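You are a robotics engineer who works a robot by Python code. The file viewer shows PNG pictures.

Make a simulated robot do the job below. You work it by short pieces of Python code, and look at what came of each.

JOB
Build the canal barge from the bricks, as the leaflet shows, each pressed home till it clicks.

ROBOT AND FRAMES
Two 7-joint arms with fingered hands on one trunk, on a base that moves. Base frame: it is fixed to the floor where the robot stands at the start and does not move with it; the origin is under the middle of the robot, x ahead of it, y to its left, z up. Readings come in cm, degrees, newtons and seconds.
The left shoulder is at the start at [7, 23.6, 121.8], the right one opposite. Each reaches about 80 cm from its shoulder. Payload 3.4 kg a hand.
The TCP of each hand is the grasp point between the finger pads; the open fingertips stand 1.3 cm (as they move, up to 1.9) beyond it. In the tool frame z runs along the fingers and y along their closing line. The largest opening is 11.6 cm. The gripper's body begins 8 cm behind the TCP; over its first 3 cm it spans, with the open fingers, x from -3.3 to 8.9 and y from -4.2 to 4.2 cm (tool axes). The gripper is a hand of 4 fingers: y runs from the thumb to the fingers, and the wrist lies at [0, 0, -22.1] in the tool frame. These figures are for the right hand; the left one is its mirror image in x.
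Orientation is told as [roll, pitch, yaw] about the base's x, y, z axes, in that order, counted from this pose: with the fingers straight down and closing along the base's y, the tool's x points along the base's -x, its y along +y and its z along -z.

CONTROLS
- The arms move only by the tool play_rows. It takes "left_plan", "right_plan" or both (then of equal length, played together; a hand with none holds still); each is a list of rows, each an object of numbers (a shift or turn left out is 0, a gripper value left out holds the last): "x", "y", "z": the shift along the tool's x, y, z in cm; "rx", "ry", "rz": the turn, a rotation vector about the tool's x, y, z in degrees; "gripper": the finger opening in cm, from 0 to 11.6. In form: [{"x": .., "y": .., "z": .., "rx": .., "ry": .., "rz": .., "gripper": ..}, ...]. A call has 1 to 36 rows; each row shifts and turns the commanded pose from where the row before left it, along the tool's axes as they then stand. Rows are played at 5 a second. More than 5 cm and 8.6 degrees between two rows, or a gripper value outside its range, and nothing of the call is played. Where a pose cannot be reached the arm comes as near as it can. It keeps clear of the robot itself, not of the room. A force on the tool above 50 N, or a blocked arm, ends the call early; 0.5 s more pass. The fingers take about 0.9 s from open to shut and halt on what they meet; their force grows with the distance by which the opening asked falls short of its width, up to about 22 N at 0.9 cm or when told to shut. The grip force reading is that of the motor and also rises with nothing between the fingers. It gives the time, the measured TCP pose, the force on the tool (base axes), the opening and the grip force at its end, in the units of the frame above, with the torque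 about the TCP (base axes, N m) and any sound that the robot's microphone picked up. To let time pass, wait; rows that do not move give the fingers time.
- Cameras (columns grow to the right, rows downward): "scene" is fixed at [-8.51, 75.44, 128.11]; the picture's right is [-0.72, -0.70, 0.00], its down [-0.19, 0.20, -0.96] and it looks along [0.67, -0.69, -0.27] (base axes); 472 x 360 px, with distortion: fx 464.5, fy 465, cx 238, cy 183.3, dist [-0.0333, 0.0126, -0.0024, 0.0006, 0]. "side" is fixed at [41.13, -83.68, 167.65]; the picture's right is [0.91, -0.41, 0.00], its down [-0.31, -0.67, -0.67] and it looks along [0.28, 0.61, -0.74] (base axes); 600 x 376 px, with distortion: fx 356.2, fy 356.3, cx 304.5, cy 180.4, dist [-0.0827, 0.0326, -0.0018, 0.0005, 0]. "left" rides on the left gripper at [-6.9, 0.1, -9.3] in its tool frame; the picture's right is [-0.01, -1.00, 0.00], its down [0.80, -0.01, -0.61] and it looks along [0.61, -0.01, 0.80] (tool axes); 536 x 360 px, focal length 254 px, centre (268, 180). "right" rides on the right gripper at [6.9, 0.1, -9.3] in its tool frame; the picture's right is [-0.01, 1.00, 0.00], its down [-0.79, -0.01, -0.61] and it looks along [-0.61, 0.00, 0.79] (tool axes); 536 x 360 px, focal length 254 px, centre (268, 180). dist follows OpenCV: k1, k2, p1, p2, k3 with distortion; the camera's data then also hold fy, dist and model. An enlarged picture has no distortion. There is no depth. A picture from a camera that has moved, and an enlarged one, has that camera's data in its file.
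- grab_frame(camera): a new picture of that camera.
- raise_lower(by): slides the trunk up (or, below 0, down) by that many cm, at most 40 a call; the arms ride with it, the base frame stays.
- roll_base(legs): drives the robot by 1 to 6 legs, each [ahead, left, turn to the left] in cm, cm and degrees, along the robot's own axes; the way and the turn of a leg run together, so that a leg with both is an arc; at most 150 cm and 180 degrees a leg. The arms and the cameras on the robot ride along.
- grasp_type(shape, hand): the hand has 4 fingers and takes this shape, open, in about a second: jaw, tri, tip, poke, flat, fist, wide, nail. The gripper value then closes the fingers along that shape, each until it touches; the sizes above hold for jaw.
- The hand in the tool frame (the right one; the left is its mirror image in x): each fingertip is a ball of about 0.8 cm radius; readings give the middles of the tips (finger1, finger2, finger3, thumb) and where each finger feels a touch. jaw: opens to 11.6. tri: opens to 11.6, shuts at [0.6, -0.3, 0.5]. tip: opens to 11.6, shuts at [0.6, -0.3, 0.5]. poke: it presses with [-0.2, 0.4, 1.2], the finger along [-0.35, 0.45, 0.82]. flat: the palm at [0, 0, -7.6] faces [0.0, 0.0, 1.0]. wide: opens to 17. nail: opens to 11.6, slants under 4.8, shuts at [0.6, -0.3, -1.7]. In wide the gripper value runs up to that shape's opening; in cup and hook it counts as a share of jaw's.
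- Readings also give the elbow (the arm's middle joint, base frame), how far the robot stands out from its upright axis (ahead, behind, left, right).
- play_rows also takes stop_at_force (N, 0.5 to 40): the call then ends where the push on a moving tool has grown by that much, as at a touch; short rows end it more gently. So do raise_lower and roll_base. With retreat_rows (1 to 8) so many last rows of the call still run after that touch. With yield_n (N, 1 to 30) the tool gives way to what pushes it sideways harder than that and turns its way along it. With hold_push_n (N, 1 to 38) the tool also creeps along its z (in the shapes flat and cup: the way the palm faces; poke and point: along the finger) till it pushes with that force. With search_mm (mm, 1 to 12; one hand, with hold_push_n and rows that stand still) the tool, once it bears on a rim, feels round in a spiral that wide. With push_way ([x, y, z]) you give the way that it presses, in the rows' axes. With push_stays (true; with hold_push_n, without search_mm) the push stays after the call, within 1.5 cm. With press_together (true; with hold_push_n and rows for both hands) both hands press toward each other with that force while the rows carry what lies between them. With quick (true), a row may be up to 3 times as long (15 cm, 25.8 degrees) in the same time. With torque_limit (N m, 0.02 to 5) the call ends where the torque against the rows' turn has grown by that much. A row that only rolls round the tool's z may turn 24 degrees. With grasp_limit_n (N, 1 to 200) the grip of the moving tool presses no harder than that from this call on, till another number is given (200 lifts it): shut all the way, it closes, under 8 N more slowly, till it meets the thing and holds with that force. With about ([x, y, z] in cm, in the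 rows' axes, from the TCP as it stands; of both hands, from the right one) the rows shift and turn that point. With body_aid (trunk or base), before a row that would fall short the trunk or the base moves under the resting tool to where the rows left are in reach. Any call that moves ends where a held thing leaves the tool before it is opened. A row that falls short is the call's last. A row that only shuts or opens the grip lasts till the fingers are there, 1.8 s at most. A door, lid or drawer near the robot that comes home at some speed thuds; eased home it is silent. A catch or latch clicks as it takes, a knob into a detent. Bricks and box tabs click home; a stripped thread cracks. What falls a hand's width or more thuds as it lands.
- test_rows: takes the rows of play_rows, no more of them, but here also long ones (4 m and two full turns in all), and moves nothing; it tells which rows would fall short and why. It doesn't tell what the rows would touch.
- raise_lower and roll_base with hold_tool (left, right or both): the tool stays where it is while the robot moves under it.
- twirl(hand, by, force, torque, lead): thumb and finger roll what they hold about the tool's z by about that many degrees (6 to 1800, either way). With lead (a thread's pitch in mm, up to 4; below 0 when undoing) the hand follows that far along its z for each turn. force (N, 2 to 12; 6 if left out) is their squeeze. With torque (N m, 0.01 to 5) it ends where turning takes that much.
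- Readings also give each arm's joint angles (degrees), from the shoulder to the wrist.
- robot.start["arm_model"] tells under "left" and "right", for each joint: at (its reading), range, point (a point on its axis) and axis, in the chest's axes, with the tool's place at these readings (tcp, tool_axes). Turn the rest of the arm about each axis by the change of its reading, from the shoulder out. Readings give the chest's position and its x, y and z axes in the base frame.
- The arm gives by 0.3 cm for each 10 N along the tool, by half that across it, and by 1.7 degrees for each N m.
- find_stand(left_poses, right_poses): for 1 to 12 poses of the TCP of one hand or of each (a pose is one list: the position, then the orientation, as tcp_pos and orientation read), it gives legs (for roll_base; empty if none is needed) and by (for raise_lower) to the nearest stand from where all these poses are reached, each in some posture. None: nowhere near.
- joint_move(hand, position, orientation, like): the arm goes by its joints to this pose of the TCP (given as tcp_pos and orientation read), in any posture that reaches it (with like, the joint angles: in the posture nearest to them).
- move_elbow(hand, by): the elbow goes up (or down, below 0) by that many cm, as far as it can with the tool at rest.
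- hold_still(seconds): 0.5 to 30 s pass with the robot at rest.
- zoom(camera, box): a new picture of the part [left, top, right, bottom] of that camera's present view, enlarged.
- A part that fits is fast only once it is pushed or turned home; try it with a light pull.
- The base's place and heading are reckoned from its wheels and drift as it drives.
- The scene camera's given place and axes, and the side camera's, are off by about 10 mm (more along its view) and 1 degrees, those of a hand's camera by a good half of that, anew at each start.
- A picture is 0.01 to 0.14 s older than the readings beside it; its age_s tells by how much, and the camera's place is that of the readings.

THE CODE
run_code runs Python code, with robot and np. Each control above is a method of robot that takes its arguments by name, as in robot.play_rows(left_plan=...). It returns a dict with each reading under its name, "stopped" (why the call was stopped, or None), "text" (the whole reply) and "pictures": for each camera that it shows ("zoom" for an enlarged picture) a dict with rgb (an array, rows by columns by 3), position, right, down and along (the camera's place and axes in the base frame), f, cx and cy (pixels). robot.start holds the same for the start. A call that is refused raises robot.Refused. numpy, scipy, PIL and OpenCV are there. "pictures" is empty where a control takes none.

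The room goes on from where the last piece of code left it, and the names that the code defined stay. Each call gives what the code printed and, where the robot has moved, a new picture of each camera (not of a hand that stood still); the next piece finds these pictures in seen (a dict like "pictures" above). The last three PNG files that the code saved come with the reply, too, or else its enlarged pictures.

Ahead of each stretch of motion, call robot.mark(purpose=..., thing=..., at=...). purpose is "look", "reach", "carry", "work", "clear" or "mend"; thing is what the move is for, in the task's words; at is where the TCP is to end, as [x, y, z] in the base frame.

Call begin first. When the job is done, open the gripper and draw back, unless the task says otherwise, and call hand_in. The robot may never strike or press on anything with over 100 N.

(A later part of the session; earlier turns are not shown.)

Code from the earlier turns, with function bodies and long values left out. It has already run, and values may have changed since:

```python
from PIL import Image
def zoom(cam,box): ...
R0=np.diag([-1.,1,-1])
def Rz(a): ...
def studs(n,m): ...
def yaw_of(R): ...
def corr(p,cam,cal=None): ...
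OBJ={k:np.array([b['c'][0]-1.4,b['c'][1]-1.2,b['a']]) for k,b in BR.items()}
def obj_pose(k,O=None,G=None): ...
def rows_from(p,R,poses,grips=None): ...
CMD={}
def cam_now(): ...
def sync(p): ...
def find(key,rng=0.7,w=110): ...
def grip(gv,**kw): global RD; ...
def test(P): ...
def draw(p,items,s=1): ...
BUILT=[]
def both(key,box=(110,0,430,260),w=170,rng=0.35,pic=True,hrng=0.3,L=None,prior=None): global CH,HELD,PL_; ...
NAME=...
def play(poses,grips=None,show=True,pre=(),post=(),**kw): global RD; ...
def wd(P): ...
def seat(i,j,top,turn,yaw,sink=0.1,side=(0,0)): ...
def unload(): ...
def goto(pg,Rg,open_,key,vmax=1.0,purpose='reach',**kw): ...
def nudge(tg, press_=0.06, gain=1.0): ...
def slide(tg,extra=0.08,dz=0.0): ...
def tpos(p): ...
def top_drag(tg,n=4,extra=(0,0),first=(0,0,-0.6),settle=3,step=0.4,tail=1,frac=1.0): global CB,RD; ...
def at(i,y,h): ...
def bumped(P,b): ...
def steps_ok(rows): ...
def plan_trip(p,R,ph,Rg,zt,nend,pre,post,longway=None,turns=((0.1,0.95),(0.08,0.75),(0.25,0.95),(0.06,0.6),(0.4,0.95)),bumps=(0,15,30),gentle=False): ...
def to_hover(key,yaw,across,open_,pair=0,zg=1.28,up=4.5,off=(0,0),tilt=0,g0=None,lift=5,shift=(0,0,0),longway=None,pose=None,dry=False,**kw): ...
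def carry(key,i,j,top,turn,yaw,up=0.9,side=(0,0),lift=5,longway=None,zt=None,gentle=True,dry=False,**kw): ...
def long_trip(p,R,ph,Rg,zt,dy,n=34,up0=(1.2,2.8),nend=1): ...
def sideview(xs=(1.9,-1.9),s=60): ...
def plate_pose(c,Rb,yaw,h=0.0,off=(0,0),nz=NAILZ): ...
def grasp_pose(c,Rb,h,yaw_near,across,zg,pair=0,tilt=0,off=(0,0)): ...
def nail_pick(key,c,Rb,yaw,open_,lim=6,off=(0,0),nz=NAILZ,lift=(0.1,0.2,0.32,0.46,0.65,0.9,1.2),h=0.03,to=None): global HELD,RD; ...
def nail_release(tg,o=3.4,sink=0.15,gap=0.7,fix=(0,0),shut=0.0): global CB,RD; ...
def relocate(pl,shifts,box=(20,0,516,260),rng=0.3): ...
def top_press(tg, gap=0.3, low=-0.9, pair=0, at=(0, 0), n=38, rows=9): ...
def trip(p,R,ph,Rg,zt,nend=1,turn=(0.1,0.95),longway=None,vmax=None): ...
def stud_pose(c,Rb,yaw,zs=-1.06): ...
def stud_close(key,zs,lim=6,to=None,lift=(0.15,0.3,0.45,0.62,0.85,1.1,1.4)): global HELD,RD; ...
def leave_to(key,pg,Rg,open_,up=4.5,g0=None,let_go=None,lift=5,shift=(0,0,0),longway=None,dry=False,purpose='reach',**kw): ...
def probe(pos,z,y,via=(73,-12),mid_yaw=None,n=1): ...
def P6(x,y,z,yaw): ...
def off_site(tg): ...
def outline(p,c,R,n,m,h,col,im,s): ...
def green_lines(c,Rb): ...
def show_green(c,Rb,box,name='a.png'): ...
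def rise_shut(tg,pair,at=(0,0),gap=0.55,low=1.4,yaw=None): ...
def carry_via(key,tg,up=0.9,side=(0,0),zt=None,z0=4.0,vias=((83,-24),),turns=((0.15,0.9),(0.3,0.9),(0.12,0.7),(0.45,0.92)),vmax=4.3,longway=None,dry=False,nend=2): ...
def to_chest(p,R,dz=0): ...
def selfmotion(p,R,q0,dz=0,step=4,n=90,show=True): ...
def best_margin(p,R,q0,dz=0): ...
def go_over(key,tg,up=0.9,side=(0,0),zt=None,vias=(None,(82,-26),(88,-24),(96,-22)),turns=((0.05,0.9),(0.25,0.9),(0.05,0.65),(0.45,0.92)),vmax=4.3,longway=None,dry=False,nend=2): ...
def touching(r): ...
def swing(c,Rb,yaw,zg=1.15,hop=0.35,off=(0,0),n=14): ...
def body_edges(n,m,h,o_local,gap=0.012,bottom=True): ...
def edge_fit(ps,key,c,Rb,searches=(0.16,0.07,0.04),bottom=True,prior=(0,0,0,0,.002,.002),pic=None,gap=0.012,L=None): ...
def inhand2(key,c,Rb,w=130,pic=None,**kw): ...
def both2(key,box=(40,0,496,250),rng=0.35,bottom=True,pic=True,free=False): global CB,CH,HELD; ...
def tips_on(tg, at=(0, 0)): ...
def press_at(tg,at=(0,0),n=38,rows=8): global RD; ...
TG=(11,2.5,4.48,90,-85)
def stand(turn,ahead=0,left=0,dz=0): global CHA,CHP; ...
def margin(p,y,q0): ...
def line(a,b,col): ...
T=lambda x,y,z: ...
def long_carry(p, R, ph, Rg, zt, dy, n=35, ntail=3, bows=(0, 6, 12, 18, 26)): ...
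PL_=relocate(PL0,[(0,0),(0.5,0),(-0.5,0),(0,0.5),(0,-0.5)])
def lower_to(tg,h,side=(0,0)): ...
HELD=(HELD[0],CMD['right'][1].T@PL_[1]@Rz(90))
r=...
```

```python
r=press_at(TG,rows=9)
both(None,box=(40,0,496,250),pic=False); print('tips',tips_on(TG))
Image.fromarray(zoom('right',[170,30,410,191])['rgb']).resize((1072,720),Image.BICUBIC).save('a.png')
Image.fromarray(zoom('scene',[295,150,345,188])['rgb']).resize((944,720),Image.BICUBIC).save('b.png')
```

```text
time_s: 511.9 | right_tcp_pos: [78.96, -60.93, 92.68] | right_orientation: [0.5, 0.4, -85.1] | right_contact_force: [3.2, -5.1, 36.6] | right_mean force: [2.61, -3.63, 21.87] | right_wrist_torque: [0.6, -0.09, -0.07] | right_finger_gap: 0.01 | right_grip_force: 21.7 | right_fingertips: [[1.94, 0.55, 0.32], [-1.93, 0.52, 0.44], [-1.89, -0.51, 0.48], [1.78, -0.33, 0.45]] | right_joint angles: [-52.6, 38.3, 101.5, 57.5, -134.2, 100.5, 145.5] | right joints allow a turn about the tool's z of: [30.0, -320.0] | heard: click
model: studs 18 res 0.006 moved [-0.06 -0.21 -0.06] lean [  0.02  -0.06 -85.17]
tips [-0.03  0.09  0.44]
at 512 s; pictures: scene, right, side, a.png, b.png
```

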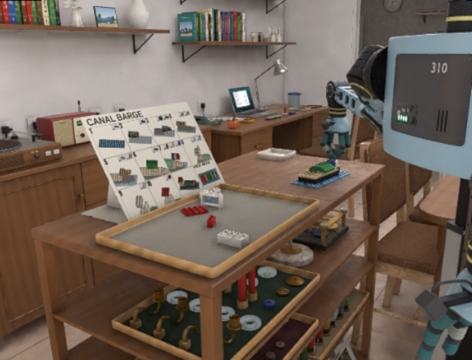

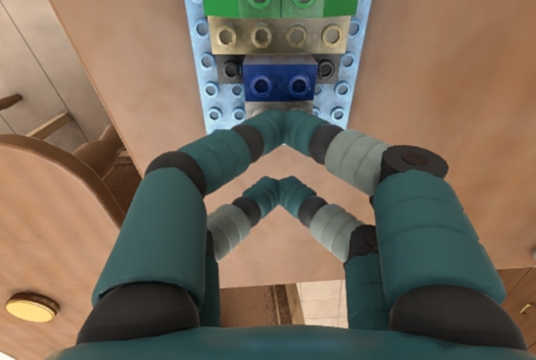

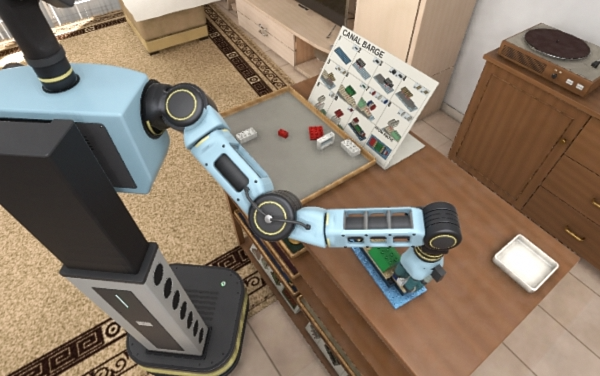

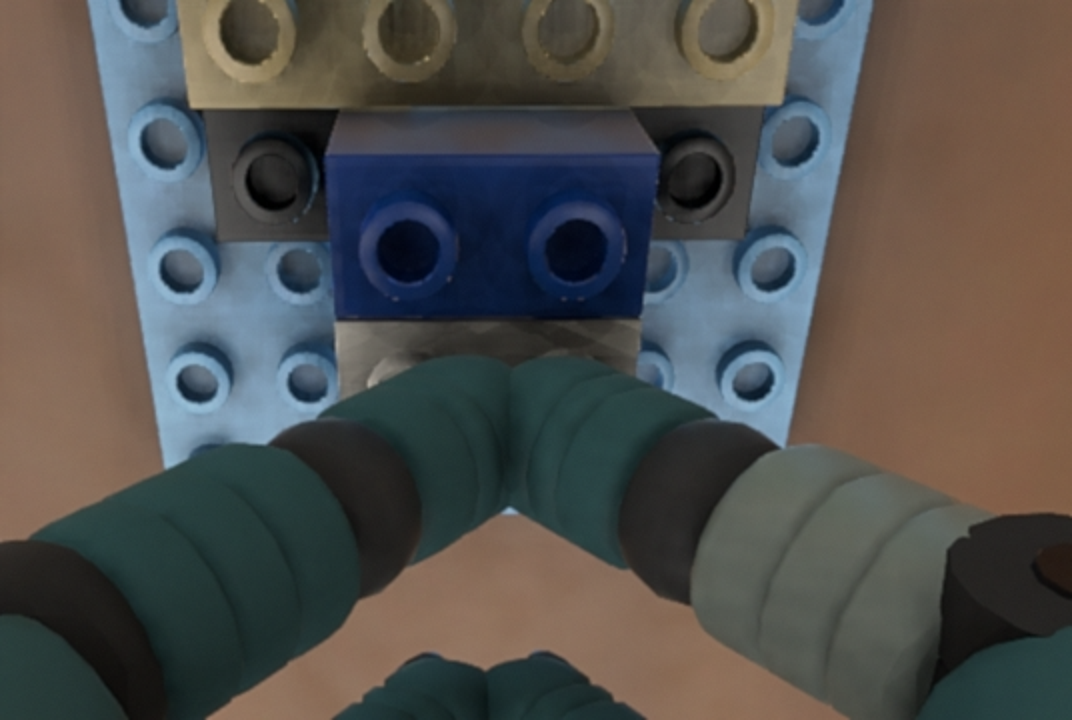

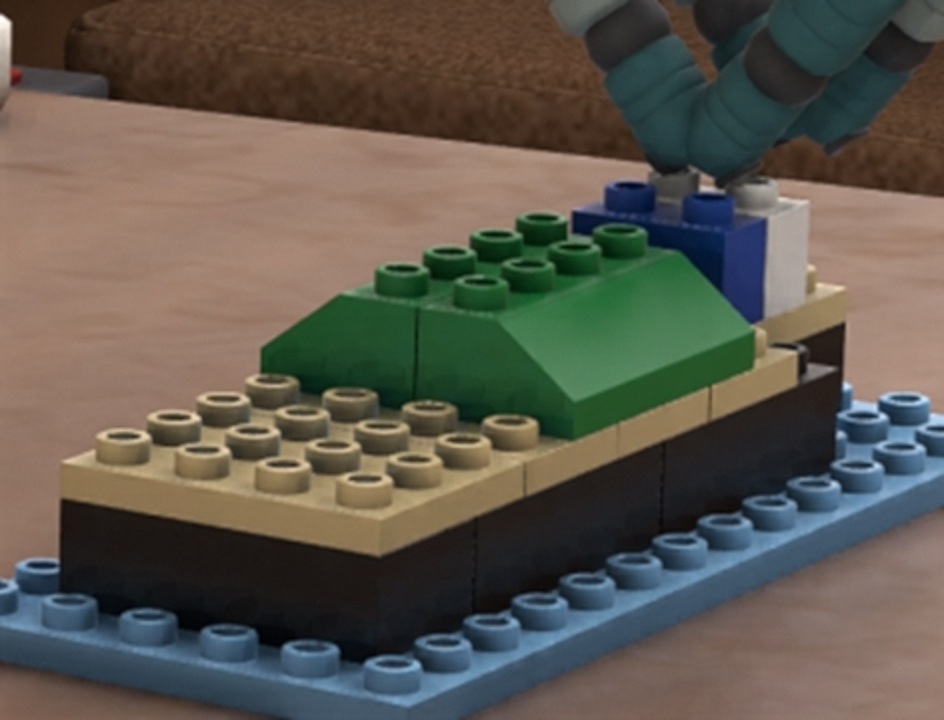

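```python
BUILT.append(dict(key='w12',i=(11,11),j=(2,3),top=4.48)); OBJ.pop('w12')
KEY='r12'; TG=(12,2.5,4.48,90,-85)
c,Rb=obj_pose('r12'); pg,Rg=grasp_pose(c,Rb,1.92,34,'l',1.15,1,0)
P=leave_to('r12',pg,Rg,4.6,up=3.0,g0=0.0,lift=5.5,dry=True)
for p,R in P[::2]: print(np.round(p,1),round(yaw_of(R@R0.T),1))
r=leave_to('r12',pg,Rg,4.6,up=3.0,g0=0.0,lift=5.5)
c,Rb,ps=find('r12')
Image.fromarray(draw(corr(zoom('right',[130,0,430,201]),'right'),[(c,Rb,studs(2,1),(0,255,255))],1.6)).save('a.png')
```

```text
turn (0.1, 0.95) bump 0 rows 25
[ 79.  -60.9  91.6] -85.2
[ 79.  -60.3  93.7] -85.0
[ 78.6 -56.   95.3] -80.8
[ 78.1 -49.2  95.9] -70.9
[ 77.6 -41.9  96.1] -56.5
[ 77.  -34.6  96. ] -41.6
[ 76.5 -27.4  95.8] -26.7
[ 76.  -20.1  95.4] -11.8
[ 75.4 -12.8  94.9] 3.1
[74.9 -5.6 94.2] 17.8
[74.5  0.1 93.2] 28.3
[74.2  3.4 92. ] 33.2
[74.2  4.1 91.1] 33.6
turn (0.1, 0.95) bump 0 rows 25
time_s: 518.1 | right_tcp_pos: [74.07, 3.97, 91.38] | right_orientation: [0.7, 0.2, 33.4] | right_contact_force: [0.2, 0.6, -0.2] | right_wrist_torque: [0.01, -0.01, -0.02] | right_finger_gap: 4.51 | right_grip_force: 0.1 | right_fingertips: [[1.93, 3.05, 0.54], [-1.95, 3.14, 0.51], [-1.89, -3.04, 0.5], [1.76, -3.12, 0.53]] | right_joint angles: [-49.5, 117.9, 22.0, 104.5, -77.8, 56.7, 146.4] | right joints allow a turn about the tool's z of: [30.0, -310.0]
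   reading - command [-0.1  -0.1   0.31] [ 0.47  0.55 -0.2 ]
r12 studs 2 at [72.29  2.82 88.73] yaw -56.35 vs map [-0.3  -0.2   0.03] 0.05 res 0.0001
at 518 s; pictures: scene, right, side, a.png
```

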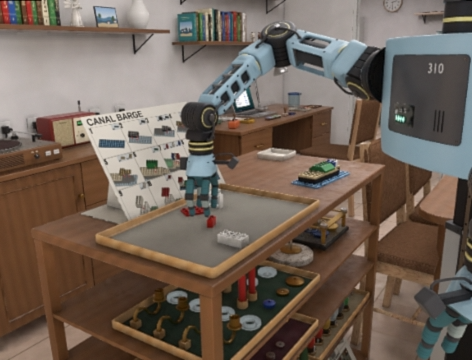

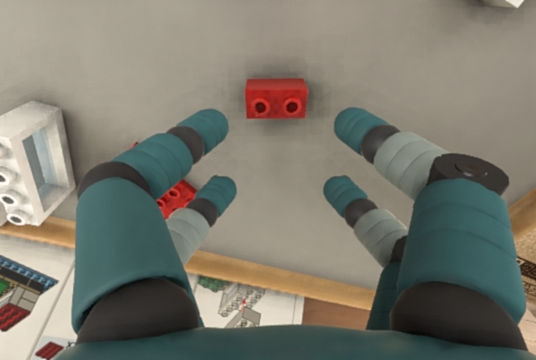

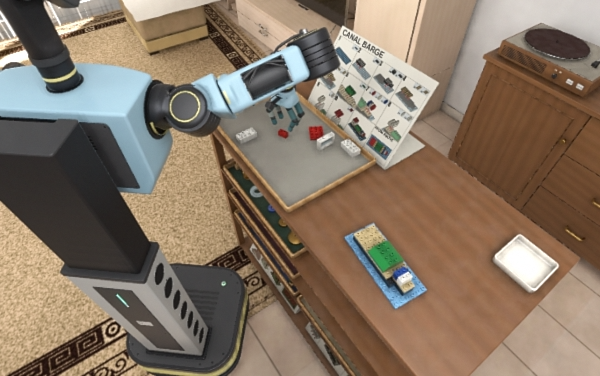

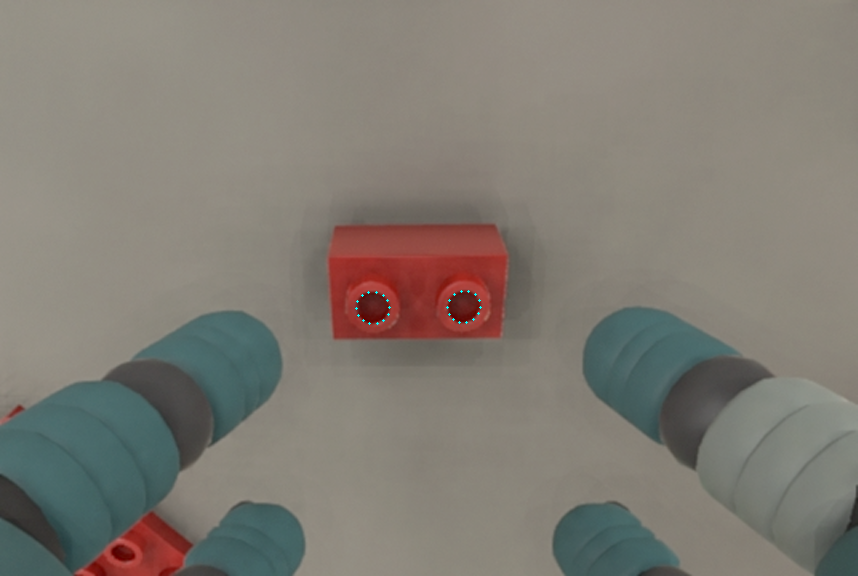

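```python
pg,Rg=grasp_pose(c,Rb,1.92,34,'l',1.13,1,0)
r=goto(pg,Rg,4.6,'r12')
HELD=inhand2('r12',c,Rb); t,R=CMD['right']; c=t+R@HELD[0]; Rb=R@HELD[1]
assert np.linalg.norm(r['right_contact_force'])<3 and not touching(r)
e=HELD[0]-np.array([1.88,0,HELD[0][2]])
if abs(e[0])>0.15: r=play([(t+R@e,R)]*2,post=[dict(gripper=2.3)])
else: r=grip(2.3)
HELD=inhand2('r12',c,Rb,pic=[195,60,385,188])
assert touching(r) and abs(HELD[0][0]-1.9)<0.25
P=carry_via('r12',TG,up=0.8,side=(0.6,0),z0=6,zt=96.5,nend=3,vias=(None,(82,-28)),dry=True)
for p,R in P[::-2][::-1]: print(np.round(p,1),round(yaw_of(R@R0.T),1))
```

```text
time_s: 519.6 | right_tcp_pos: [74.1, 3.87, 88.33] | right_orientation: [0.0, 0.0, 34.0] | right_contact_force: [0.1, -0.4, -0.2] | right_wrist_torque: [0.01, -0.01, 0.01] | right_finger_gap: 4.51 | right_grip_force: 0.1 | right_fingertips: [[1.93, 3.05, 0.54], [-1.95, 3.14, 0.51], [-1.89, -3.04, 0.5], [1.76, -3.12, 0.53]] | right_joint angles: [-55.4, 120.3, 21.9, 102.5, -79.0, 51.6, 146.9] | right joints allow a turn about the tool's z of: [40.0, -320.0]
   reading - command [ 0.23 -0.    0.25] [ 0.   -0.    0.35]
edges 62 good 61 median 0.0056 studs 2
held: in tool [ 1.98  0.07 -0.58] lean [ -0.24   0.13 -56.04] world [72.38  2.95 88.71]
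time_s: 521.1 | right_tcp_pos: [74.09, 3.85, 88.3] | right_orientation: [0.0, 0.0, 33.9] | right_contact_force: [-0.4, 0.8, -0.6] | right_mean force: [0.21, -0.15, -0.21] | right_wrist_torque: [-0.02, 0.02, 0.0] | right_finger_gap: 2.53 | right_grip_force: 9.4 | right_fingertips: [[1.86, 2.03, 0.37], [-1.91, 0.75, 0.02], [-1.9, -0.58, -0.02], [1.78, -2.24, 0.39]] | right_touch: [[1.87, 1.49, 0.36], -, -, [1.75, -1.54, 0.42]] | right_joint angles: [-55.4, 120.3, 21.9, 102.5, -79.0, 51.6, 146.9] | right joints allow a turn about the tool's z of: [40.0, -320.0]
edges 62 good 62 median 0.0046 studs 2
held: in tool [ 1.94 -0.1  -0.63] lean [ -0.37  -0.   -55.77] world [72.51  2.81 88.74]
via None turn (0.15, 0.9) rows 30 slope toward [ 1.  0. -0.]
[74.1  4.  89.3] 33.9
[74.1  3.5 90.1] 33.9
[74.3  0.8 91.3] 33.9
[74.7 -3.9 92.3] 31.6
[ 75.2 -10.3  93.3] 23.5
[ 75.7 -17.1  94. ] 9.9
[ 76.2 -23.8  94.6] -5.3
[ 76.7 -30.5  95. ] -20.5
[ 77.2 -37.3  95.4] -35.6
[ 77.8 -44.1  95.7] -50.8
[ 78.3 -50.8  96. ] -66.0
[ 78.8 -57.3  96. ] -78.1
[ 79.1 -62.1  95.5] -84.4
[ 79.2 -63.3  93.1] -85.5
[ 79.2 -63.3  92.1] -85.5
at 521 s; pictures: scene, right, side, b.png
```

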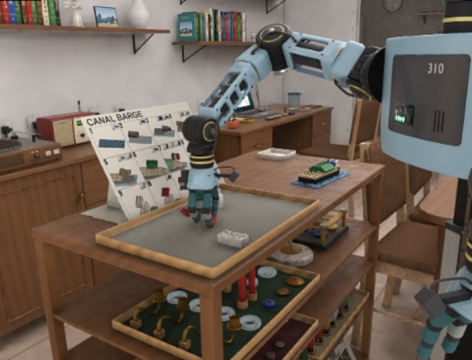

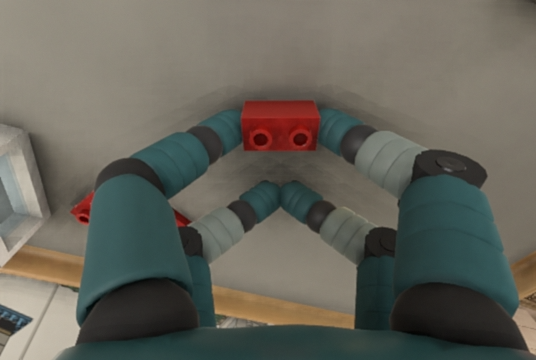

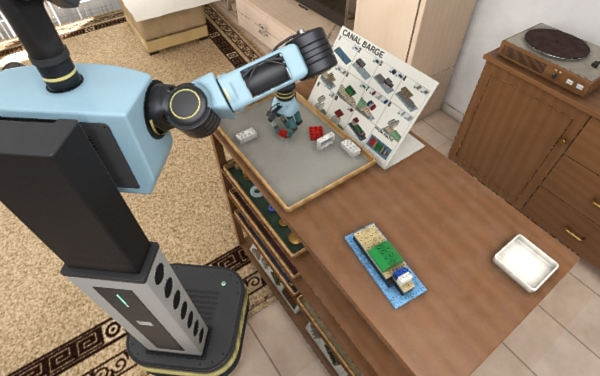

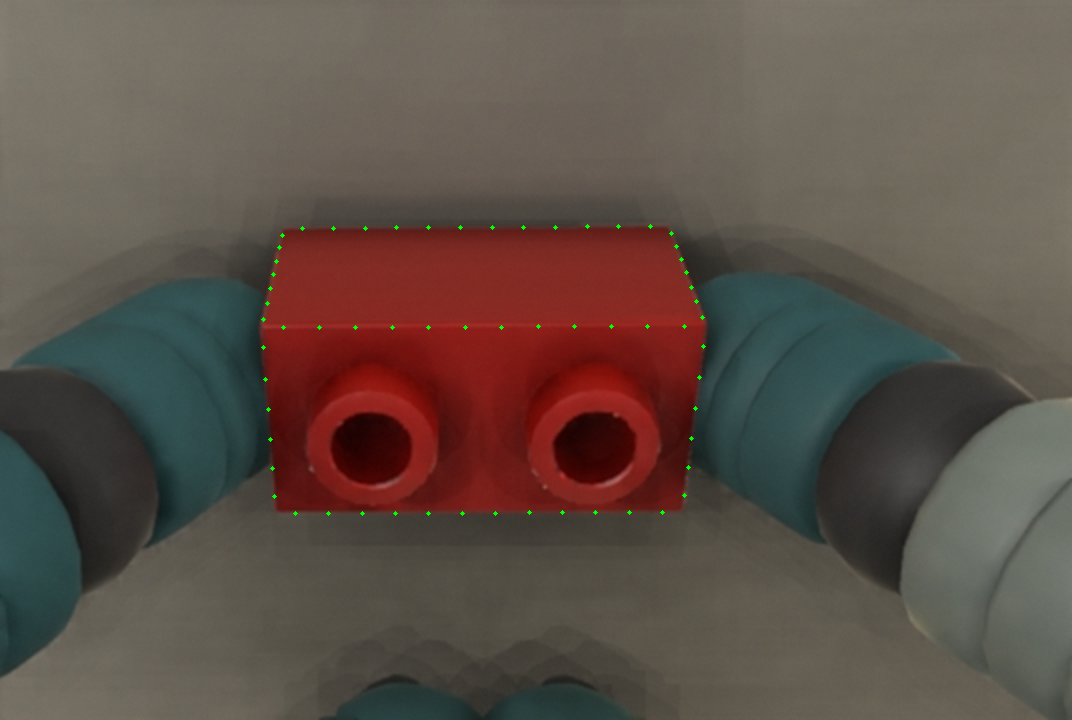

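```python
r=carry_via('r12',TG,up=0.6,side=(0.6,0),z0=6,zt=96.5,nend=3,vias=(None,(82,-28)))
both2('r12',bottom=False)
```

```text
via None turn (0.15, 0.9) rows 30 slope toward [ 1.  0. -0.]
time_s: 528.8 | right_tcp_pos: [79.39, -63.4, 92.12] | right_orientation: [0.3, -0.3, -85.2] | right_contact_force: [-0.4, -0.3, -0.9] | right_wrist_torque: [0.0, 0.03, 0.0] | right_finger_gap: 2.6 | right_grip_force: 6.7 | right_fingertips: [[1.86, 2.03, 0.37], [-1.89, 0.92, 0.17], [-1.91, -0.98, 0.19], [1.8, -2.3, 0.39]] | right_touch: [[1.95, 1.5, 0.38], -, -, [1.87, -1.67, 0.44]] | right_joint angles: [61.2, 126.1, -133.6, 50.4, -25.5, 58.9, 134.9] | right joints allow a turn about the tool's z of: [40.0, -310.0]
   reading - command [ 0.16 -0.13  0.23] [ 0.13 -0.18  0.28]
model: studs 18 res 0.0071 moved [ 0.06  0.01 -0.  ] lean [  0.03  -0.13 -85.11]
edges 50 good 50 median 0.0025 studs 2
held: in tool [ 1.95 -0.15 -0.6 ] lean [   1.57    0.98 -174.77] world [ 79.01 -61.54  92.8 ]
top off [0.809, -0.056, 1.287] foot off [0.866, -0.017] turn [-89.66   0.96   1.44]
at 529 s; pictures: scene, right, side, b.png, a.png
```

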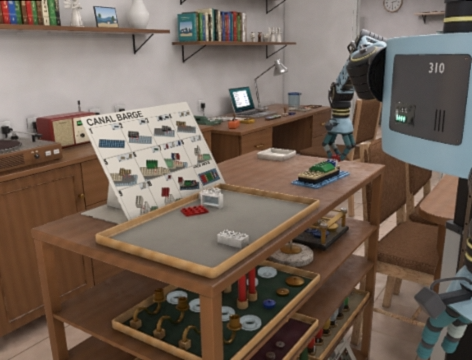

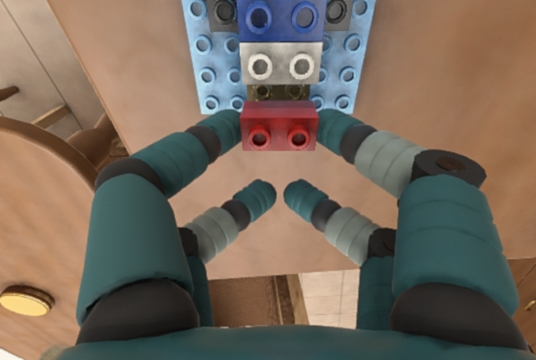

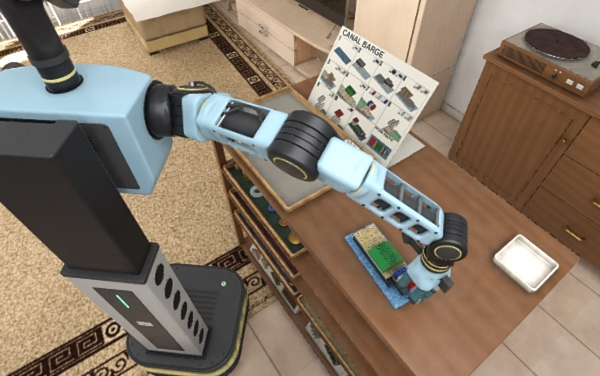

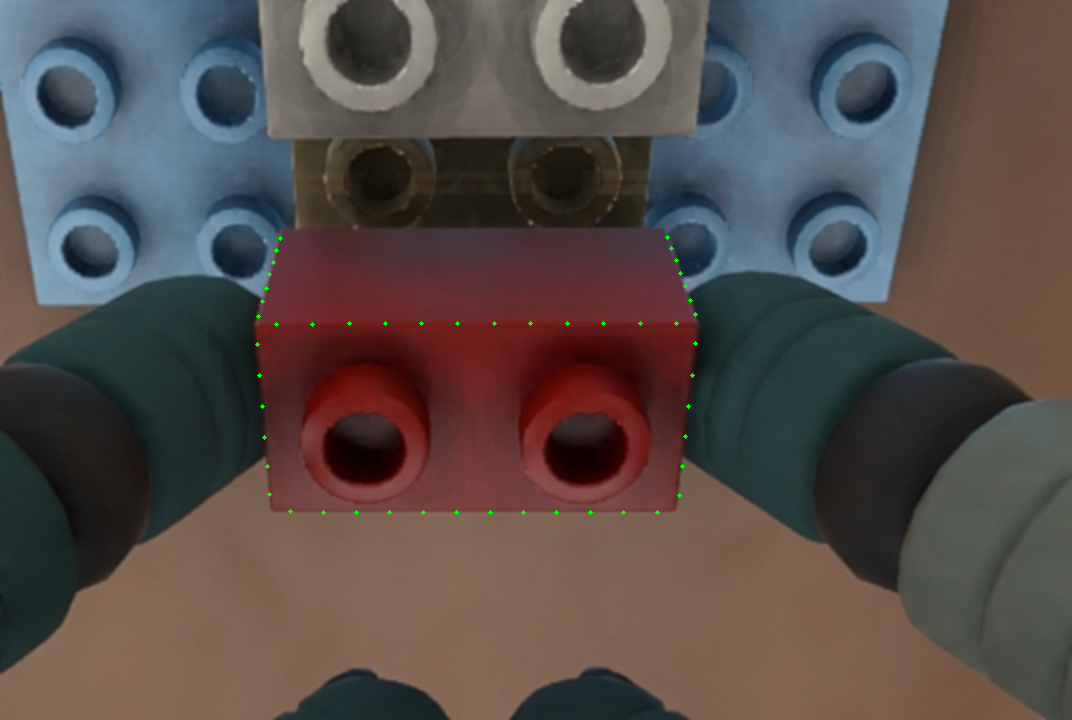

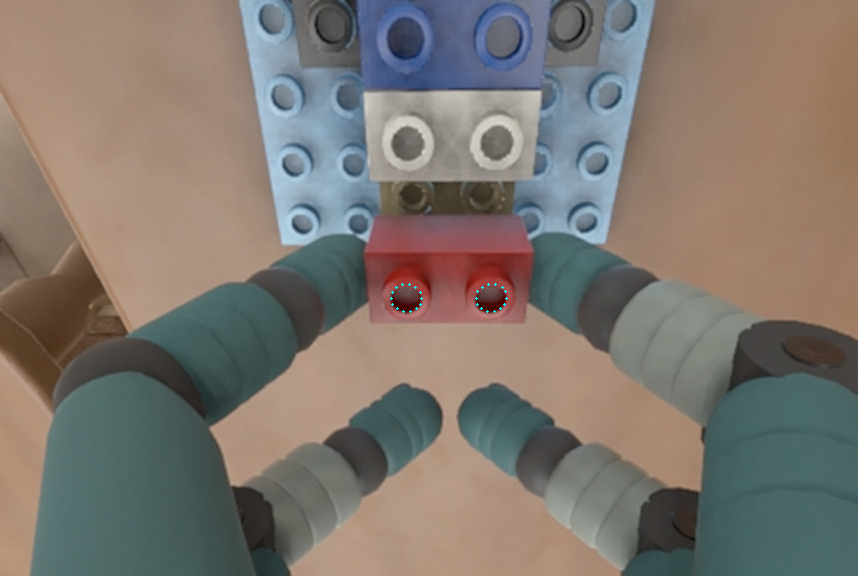

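```python
both2('r12',bottom=True,pic=False)
robot.mark(purpose='carry',thing=NAME['r12'],at=np.round(CMD['right'][0]+[0,0.8,-0.9],1).tolist())
r=seat(*TG,sink=0.1,side=(-0.03,0.0))
both2('r12',bottom=False)
```

```text
model: studs 18 res 0.0071 moved [-0. -0.  0.] lean [  0.03  -0.13 -85.11]
edges 62 good 61 median 0.0045 studs 2
held: in tool [ 1.96 -0.15 -0.61] lean [   0.91    1.19 -174.72] world [ 79.01 -61.53  92.81]
top off [0.805, -0.059, 1.296] foot off [0.836, -0.012] turn [-89.62   1.17   0.78]
time_s: 530.2 | right_tcp_pos: [79.1, -62.51, 91.01] | right_orientation: [-0.9, 0.5, -85.8] | right_contact_force: [-0.4, -0.9, 2.5] | right_wrist_torque: [0.06, 0.03, 0.04] | right_finger_gap: 2.58 | right_grip_force: 6.9 | right_fingertips: [[1.86, 2.03, 0.37], [-1.89, 1.07, 0.16], [-1.92, -1.07, 0.2], [1.8, -2.3, 0.39]] | right_touch: [[1.87, 1.48, 0.3], -, -, [1.75, -1.72, 0.35]] | right_joint angles: [64.6, 126.6, -131.8, 50.8, -31.6, 60.2, 138.7] | right joints allow a turn about the tool's z of: [40.0, -310.0]
   reading - command [-0.18  0.12 -0.1 ] [ 0.02  0.02 -0.1 ]
model: studs 12 res 0.0058 moved [ 0.08 -0.01 -0.  ] lean [  0.01  -0.11 -85.29]
edges 45 good 41 median 0.0031 studs 2
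held: in tool [ 1.98 -0.17 -0.67] lean [   2.09   -1.06 -175.7 ] world [ 79.05 -60.65  91.86]
top off [-0.088, 0.013, 0.36] foot off [-0.01, -0.03] turn [-90.42  -1.07   1.98]
at 530 s; pictures: scene, right, side, b.png, a.png
```

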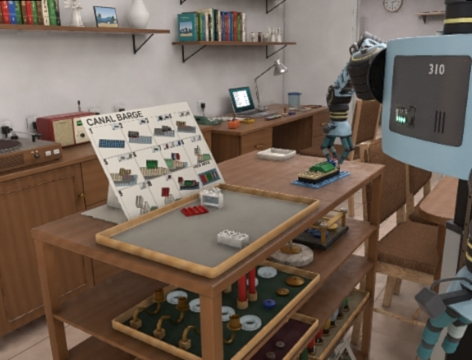

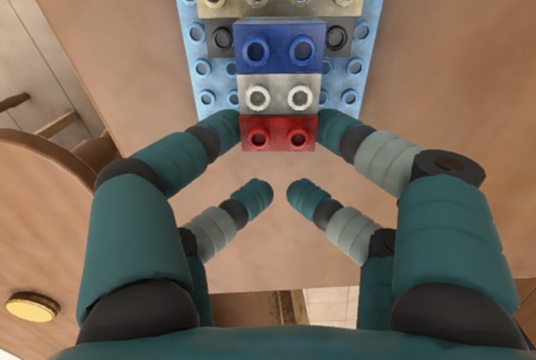

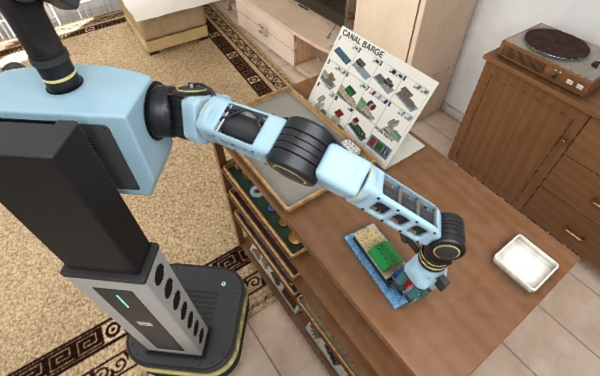

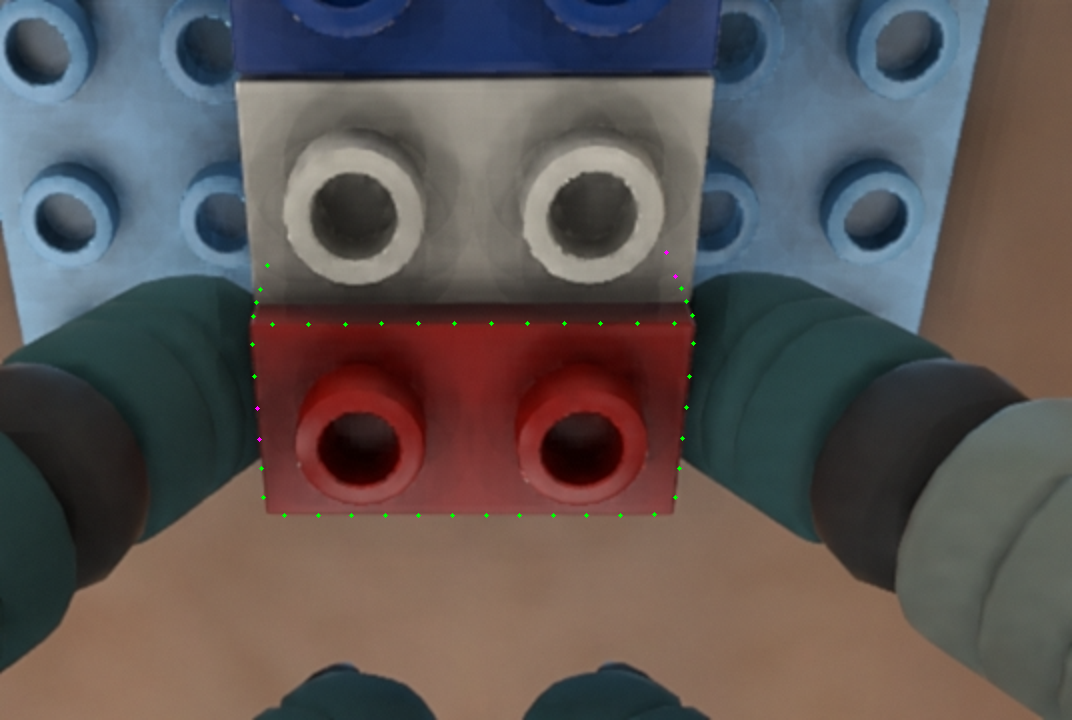

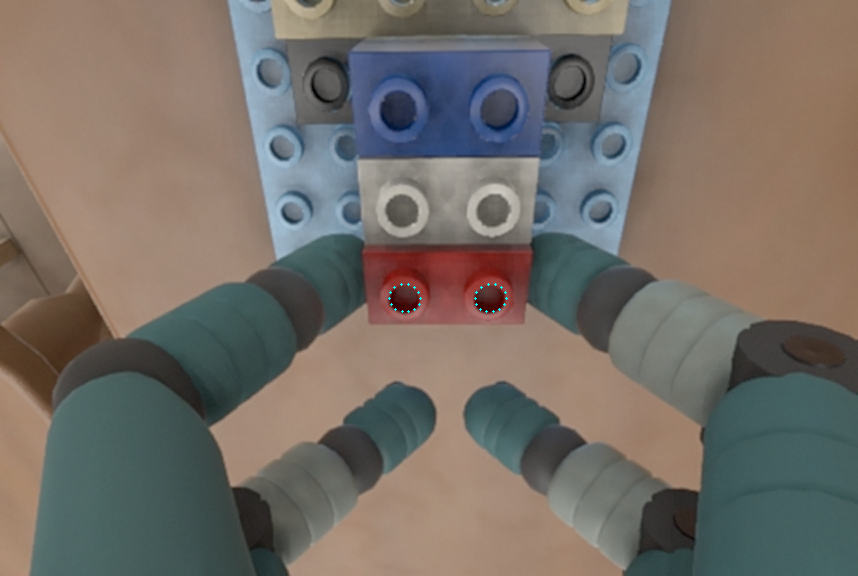

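```python
robot.mark(purpose='work',thing=NAME['r12'],at=np.round(CMD['right'][0]+[0,0,1.5],1).tolist())
r=grip(4.7); assert not touching(r)
both2('r12',bottom=False,free=True)
if np.abs(off_site(TG)[:2]).max()<0.12 and off_site(TG)[2]<0.42:
    r=rise_shut(TG,1,gap=0.6)
    both(None,box=(40,0,496,250),pic=False); print('tips',tips_on(TG))
    Image.fromarray(zoom('right',[170,30,410,191])['rgb']).resize((1072,720),Image.BICUBIC).save('a.png')
```

```text
time_s: 531.3 | right_tcp_pos: [79.2, -62.48, 91.01] | right_orientation: [-0.9, 0.4, -85.8] | right_contact_force: [0.3, -0.1, 0.1] | right_mean force: [-0.22, -0.29, 1.27] | right_wrist_torque: [-0.01, 0.0, 0.0] | right_finger_gap: 4.67 | right_grip_force: 0.2 | right_fingertips: [[1.85, 3.12, 0.37], [-1.85, 2.94, 0.44], [-1.87, -2.96, 0.45], [1.81, -3.17, 0.47]] | right_joint angles: [64.5, 126.7, -131.9, 51.1, -31.7, 59.8, 138.8] | right joints allow a turn about the tool's z of: [40.0, -310.0]
model: studs 13 res 0.0057 moved [-0.16  0.07  0.08] lean [ -0.04  -0.05 -85.24]
edges 45 good 43 median 0.0058 studs 2
held: in tool [ 1.96 -0.17 -0.75] lean [   2.88   -0.78 -175.64] world [ 78.9  -60.6   91.88]
top off [-0.069, 0.012, 0.301] foot off [0.044, -0.018] turn [-90.4   -0.74   2.83]
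time_s: 535.0 | right_tcp_pos: [79.07, -62.61, 93.81] | right_orientation: [-0.1, 0.3, -85.7] | right_contact_force: [0.5, 0.0, 0.3] | right_wrist_torque: [0.03, -0.01, 0.0] | right_finger_gap: 0.0 | right_grip_force: 0.1 | right_fingertips: [[1.92, 1.08, 0.37], [-1.89, 0.68, 0.46], [-1.87, -0.7, 0.61], [1.81, -0.34, 0.54]] | right_joint angles: [58.5, 130.0, -126.6, 55.1, -31.0, 60.5, 138.7] | right joints allow a turn about the tool's z of: [40.0, -320.0]
   reading - command [ 0.03 -0.04 -0.11] [0.29 0.12 0.07]
model: studs 17 res 0.0062 moved [ 0.03 -0.   -0.01] lean [  0.07  -0.01 -85.36]
tips [0.03 0.01 1.64]
at 535 s; pictures: scene, right, side, b.png, a.png
```

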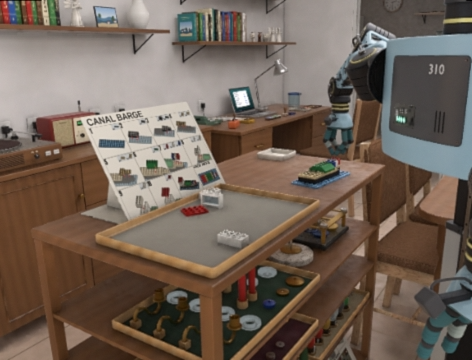

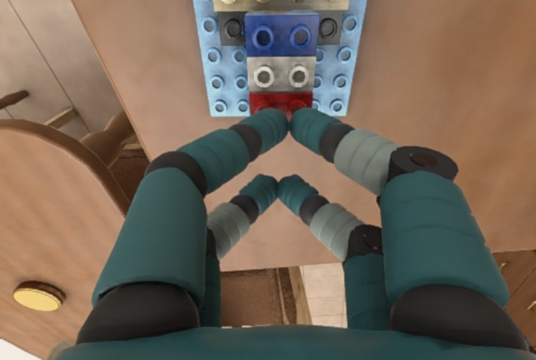

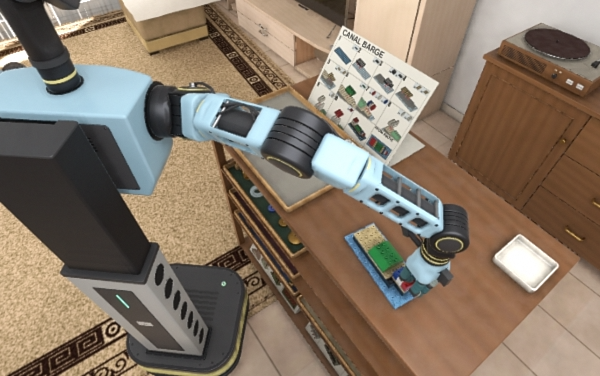

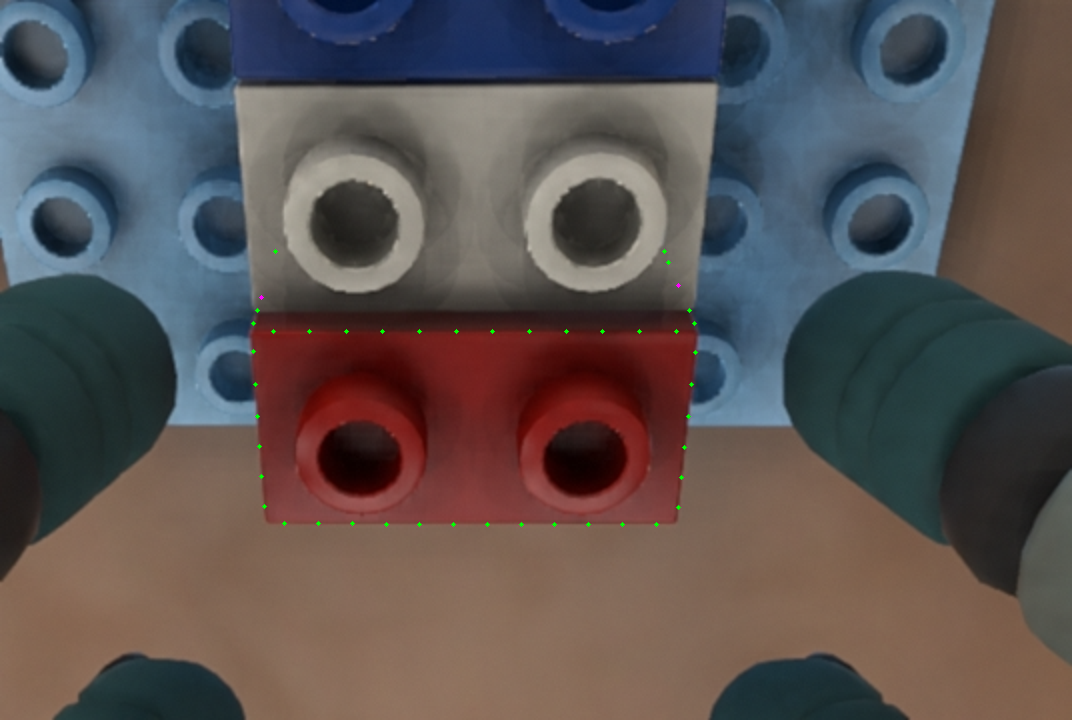

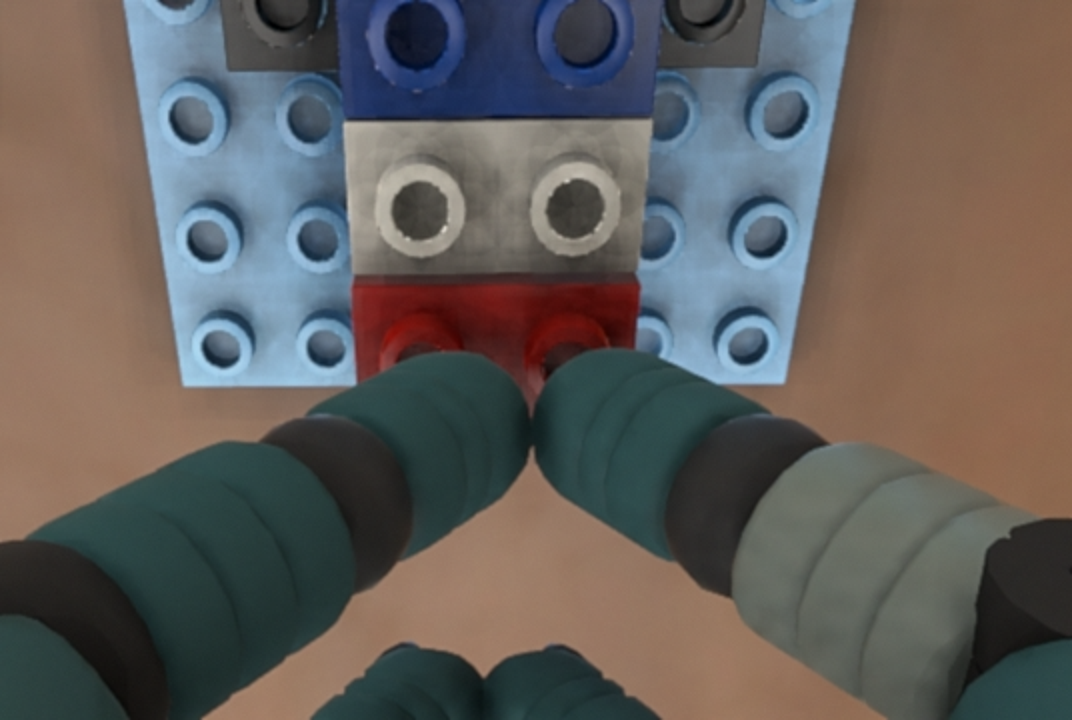

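```python
robot.mark(purpose='work',thing=NAME['r12'],at=np.round(CMD['right'][0]-[0,0,1.1],1).tolist())
r=grip(0.0); tips=np.array(r['right_fingertips']); print(tips[[0,3]].mean(0))
sync(cam_now())
r=press_at(TG,at=(0,-0.8*float(tips[[0,3],1].mean())),rows=9)
both(None,box=(40,0,496,250),pic=False); print('tips',tips_on(TG))
Image.fromarray(zoom('right',[170,30,410,191])['rgb']).resize((1072,720),Image.BICUBIC).save('a.png')
Image.fromarray(zoom('scene',[295,150,345,188])['rgb']).resize((944,720),Image.BICUBIC).save('b.png')
```

```text
time_s: 535.9 | right_tcp_pos: [79.07, -62.61, 93.81] | right_orientation: [-0.1, 0.3, -85.7] | right_contact_force: [0.8, 1.1, -0.3] | right_mean force: [-0.14, -0.14, 0.1] | right_wrist_torque: [-0.02, 0.02, 0.01] | right_finger_gap: 0.0 | right_grip_force: 21.7 | right_fingertips: [[1.98, 0.53, 0.4], [-1.84, 0.58, 0.53], [-1.92, -0.5, 0.58], [1.84, -0.25, 0.4]] | right_joint angles: [58.5, 130.0, -126.6, 55.1, -31.0, 60.5, 138.7] | right joints allow a turn about the tool's z of: [40.0, -320.0]
[1.91 0.14 0.4 ]
time_s: 538.0 | right_tcp_pos: [78.92, -62.64, 92.61] | right_orientation: [0.5, 0.8, -86.0] | right_contact_force: [2.2, -1.2, 37.8] | right_mean force: [2.19, -1.39, 23.47] | right_wrist_torque: [0.65, -0.17, -0.05] | right_finger_gap: 0.0 | right_grip_force: 21.6 | right_fingertips: [[1.91, 0.75, 0.32], [-1.84, 0.58, 0.53], [-1.92, -0.5, 0.58], [1.78, -0.15, 0.33]] | right_joint angles: [63.2, 128.1, -130.4, 51.2, -30.4, 60.6, 137.6] | right joints allow a turn about the tool's z of: [40.0, -320.0] | heard: click
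model: studs 16 res 0.0055 moved [ 0.03  0.09 -0.15] lean [  0.06  -0.01 -85.31]
tips [-0.   -0.22  0.48]
at 538 s; pictures: scene, right, side, a.png, b.png
```

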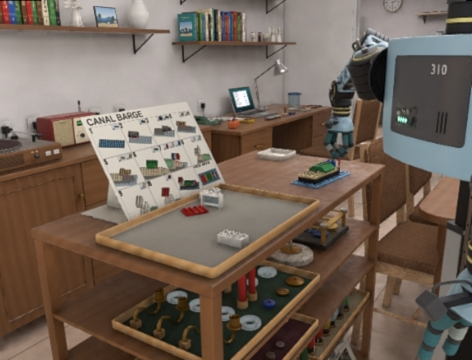

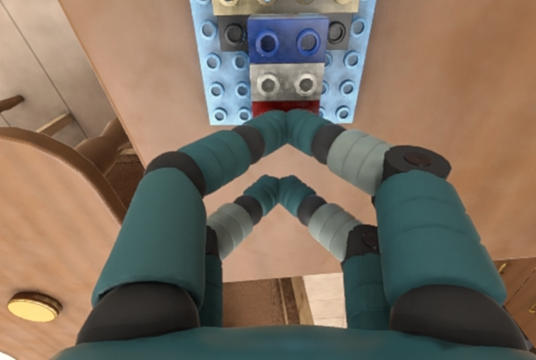

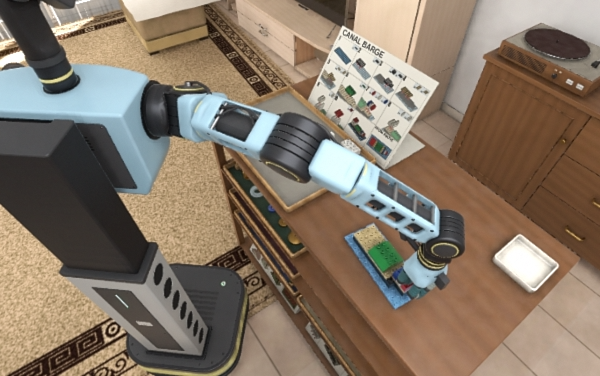

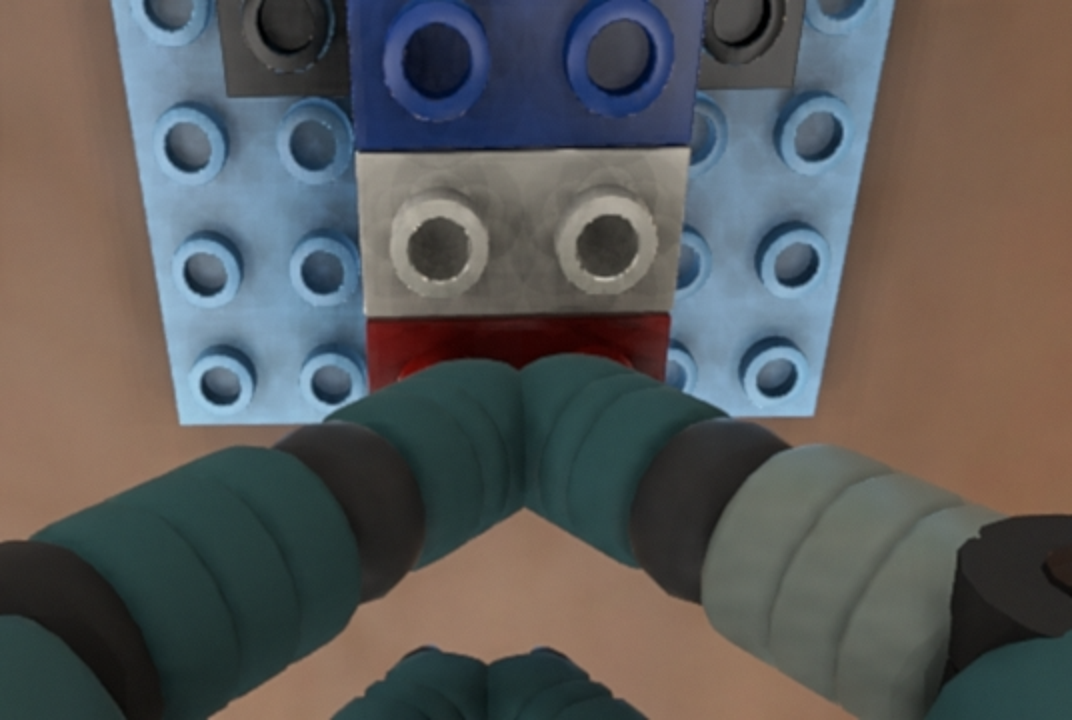

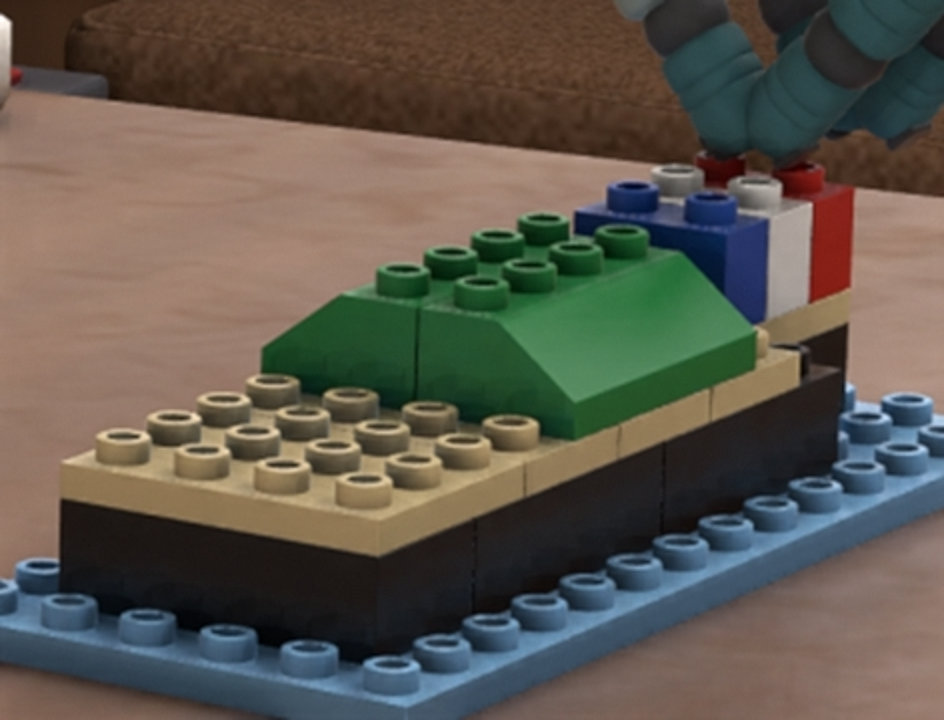

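```python
BUILT.append(dict(key='r12',i=(12,12),j=(2,3),top=4.48)); OBJ.pop('r12')
KEY='w1'; TG=(1.5,2.5,4.48,90,95)
c,Rb=obj_pose('w1'); pg,Rg=grasp_pose(c,Rb,1.92,101,'l',1.15,1,0); print(pg,tpos(c))
pa,R=sync(cam_now()); unload(); p,R=CMD['right']
dy=(yaw_of(Rg@R0.T)-yaw_of(R@R0.T))%360; print(dy)
P=long_trip(p,R,pg+[0,0,4],Rg,98.5,dy,n=26,up0=(1.4,3.0))
print(steps_ok(rows_from(*CMD['right'],P))); test(P+[(pg,Rg)])
for q,Rq in P[::3]: print(np.round(q,1),round(yaw_of(Rq@R0.T)))
Image.fromarray(zoom('side',[290,10,450,180])['rgb']).resize((1200,752),Image.BICUBIC).save('a.png')
```

```text
[60.48  8.62 88.07] [61.11 -3.59]
187.0897991155533
True
['every row is in reach', 'right fingertips at the last pose, as now bent (base frame): [[60.2, 6.5, 88.0], [59.7, 10.3, 87.8], [60.7, 10.5, 87.8], [61.1, 6.8, 88.0]]']
[ 78.8 -62.5  92.6] -86
[ 78.9 -61.8  95.1] -75
[ 79.3 -55.7  96.7] -52
[ 78.6 -44.7  97.6] -30
[ 76.7 -33.1  97.8] -7
[ 73.7 -21.7  97.7] 15
[ 69.8 -10.5  97.2] 38
[65.1  0.1 96. ] 60
[61.4  7.1 94. ] 82
[60.5  8.6 92.1] 101
at 538 s; pictures: scene, side, a.png
```

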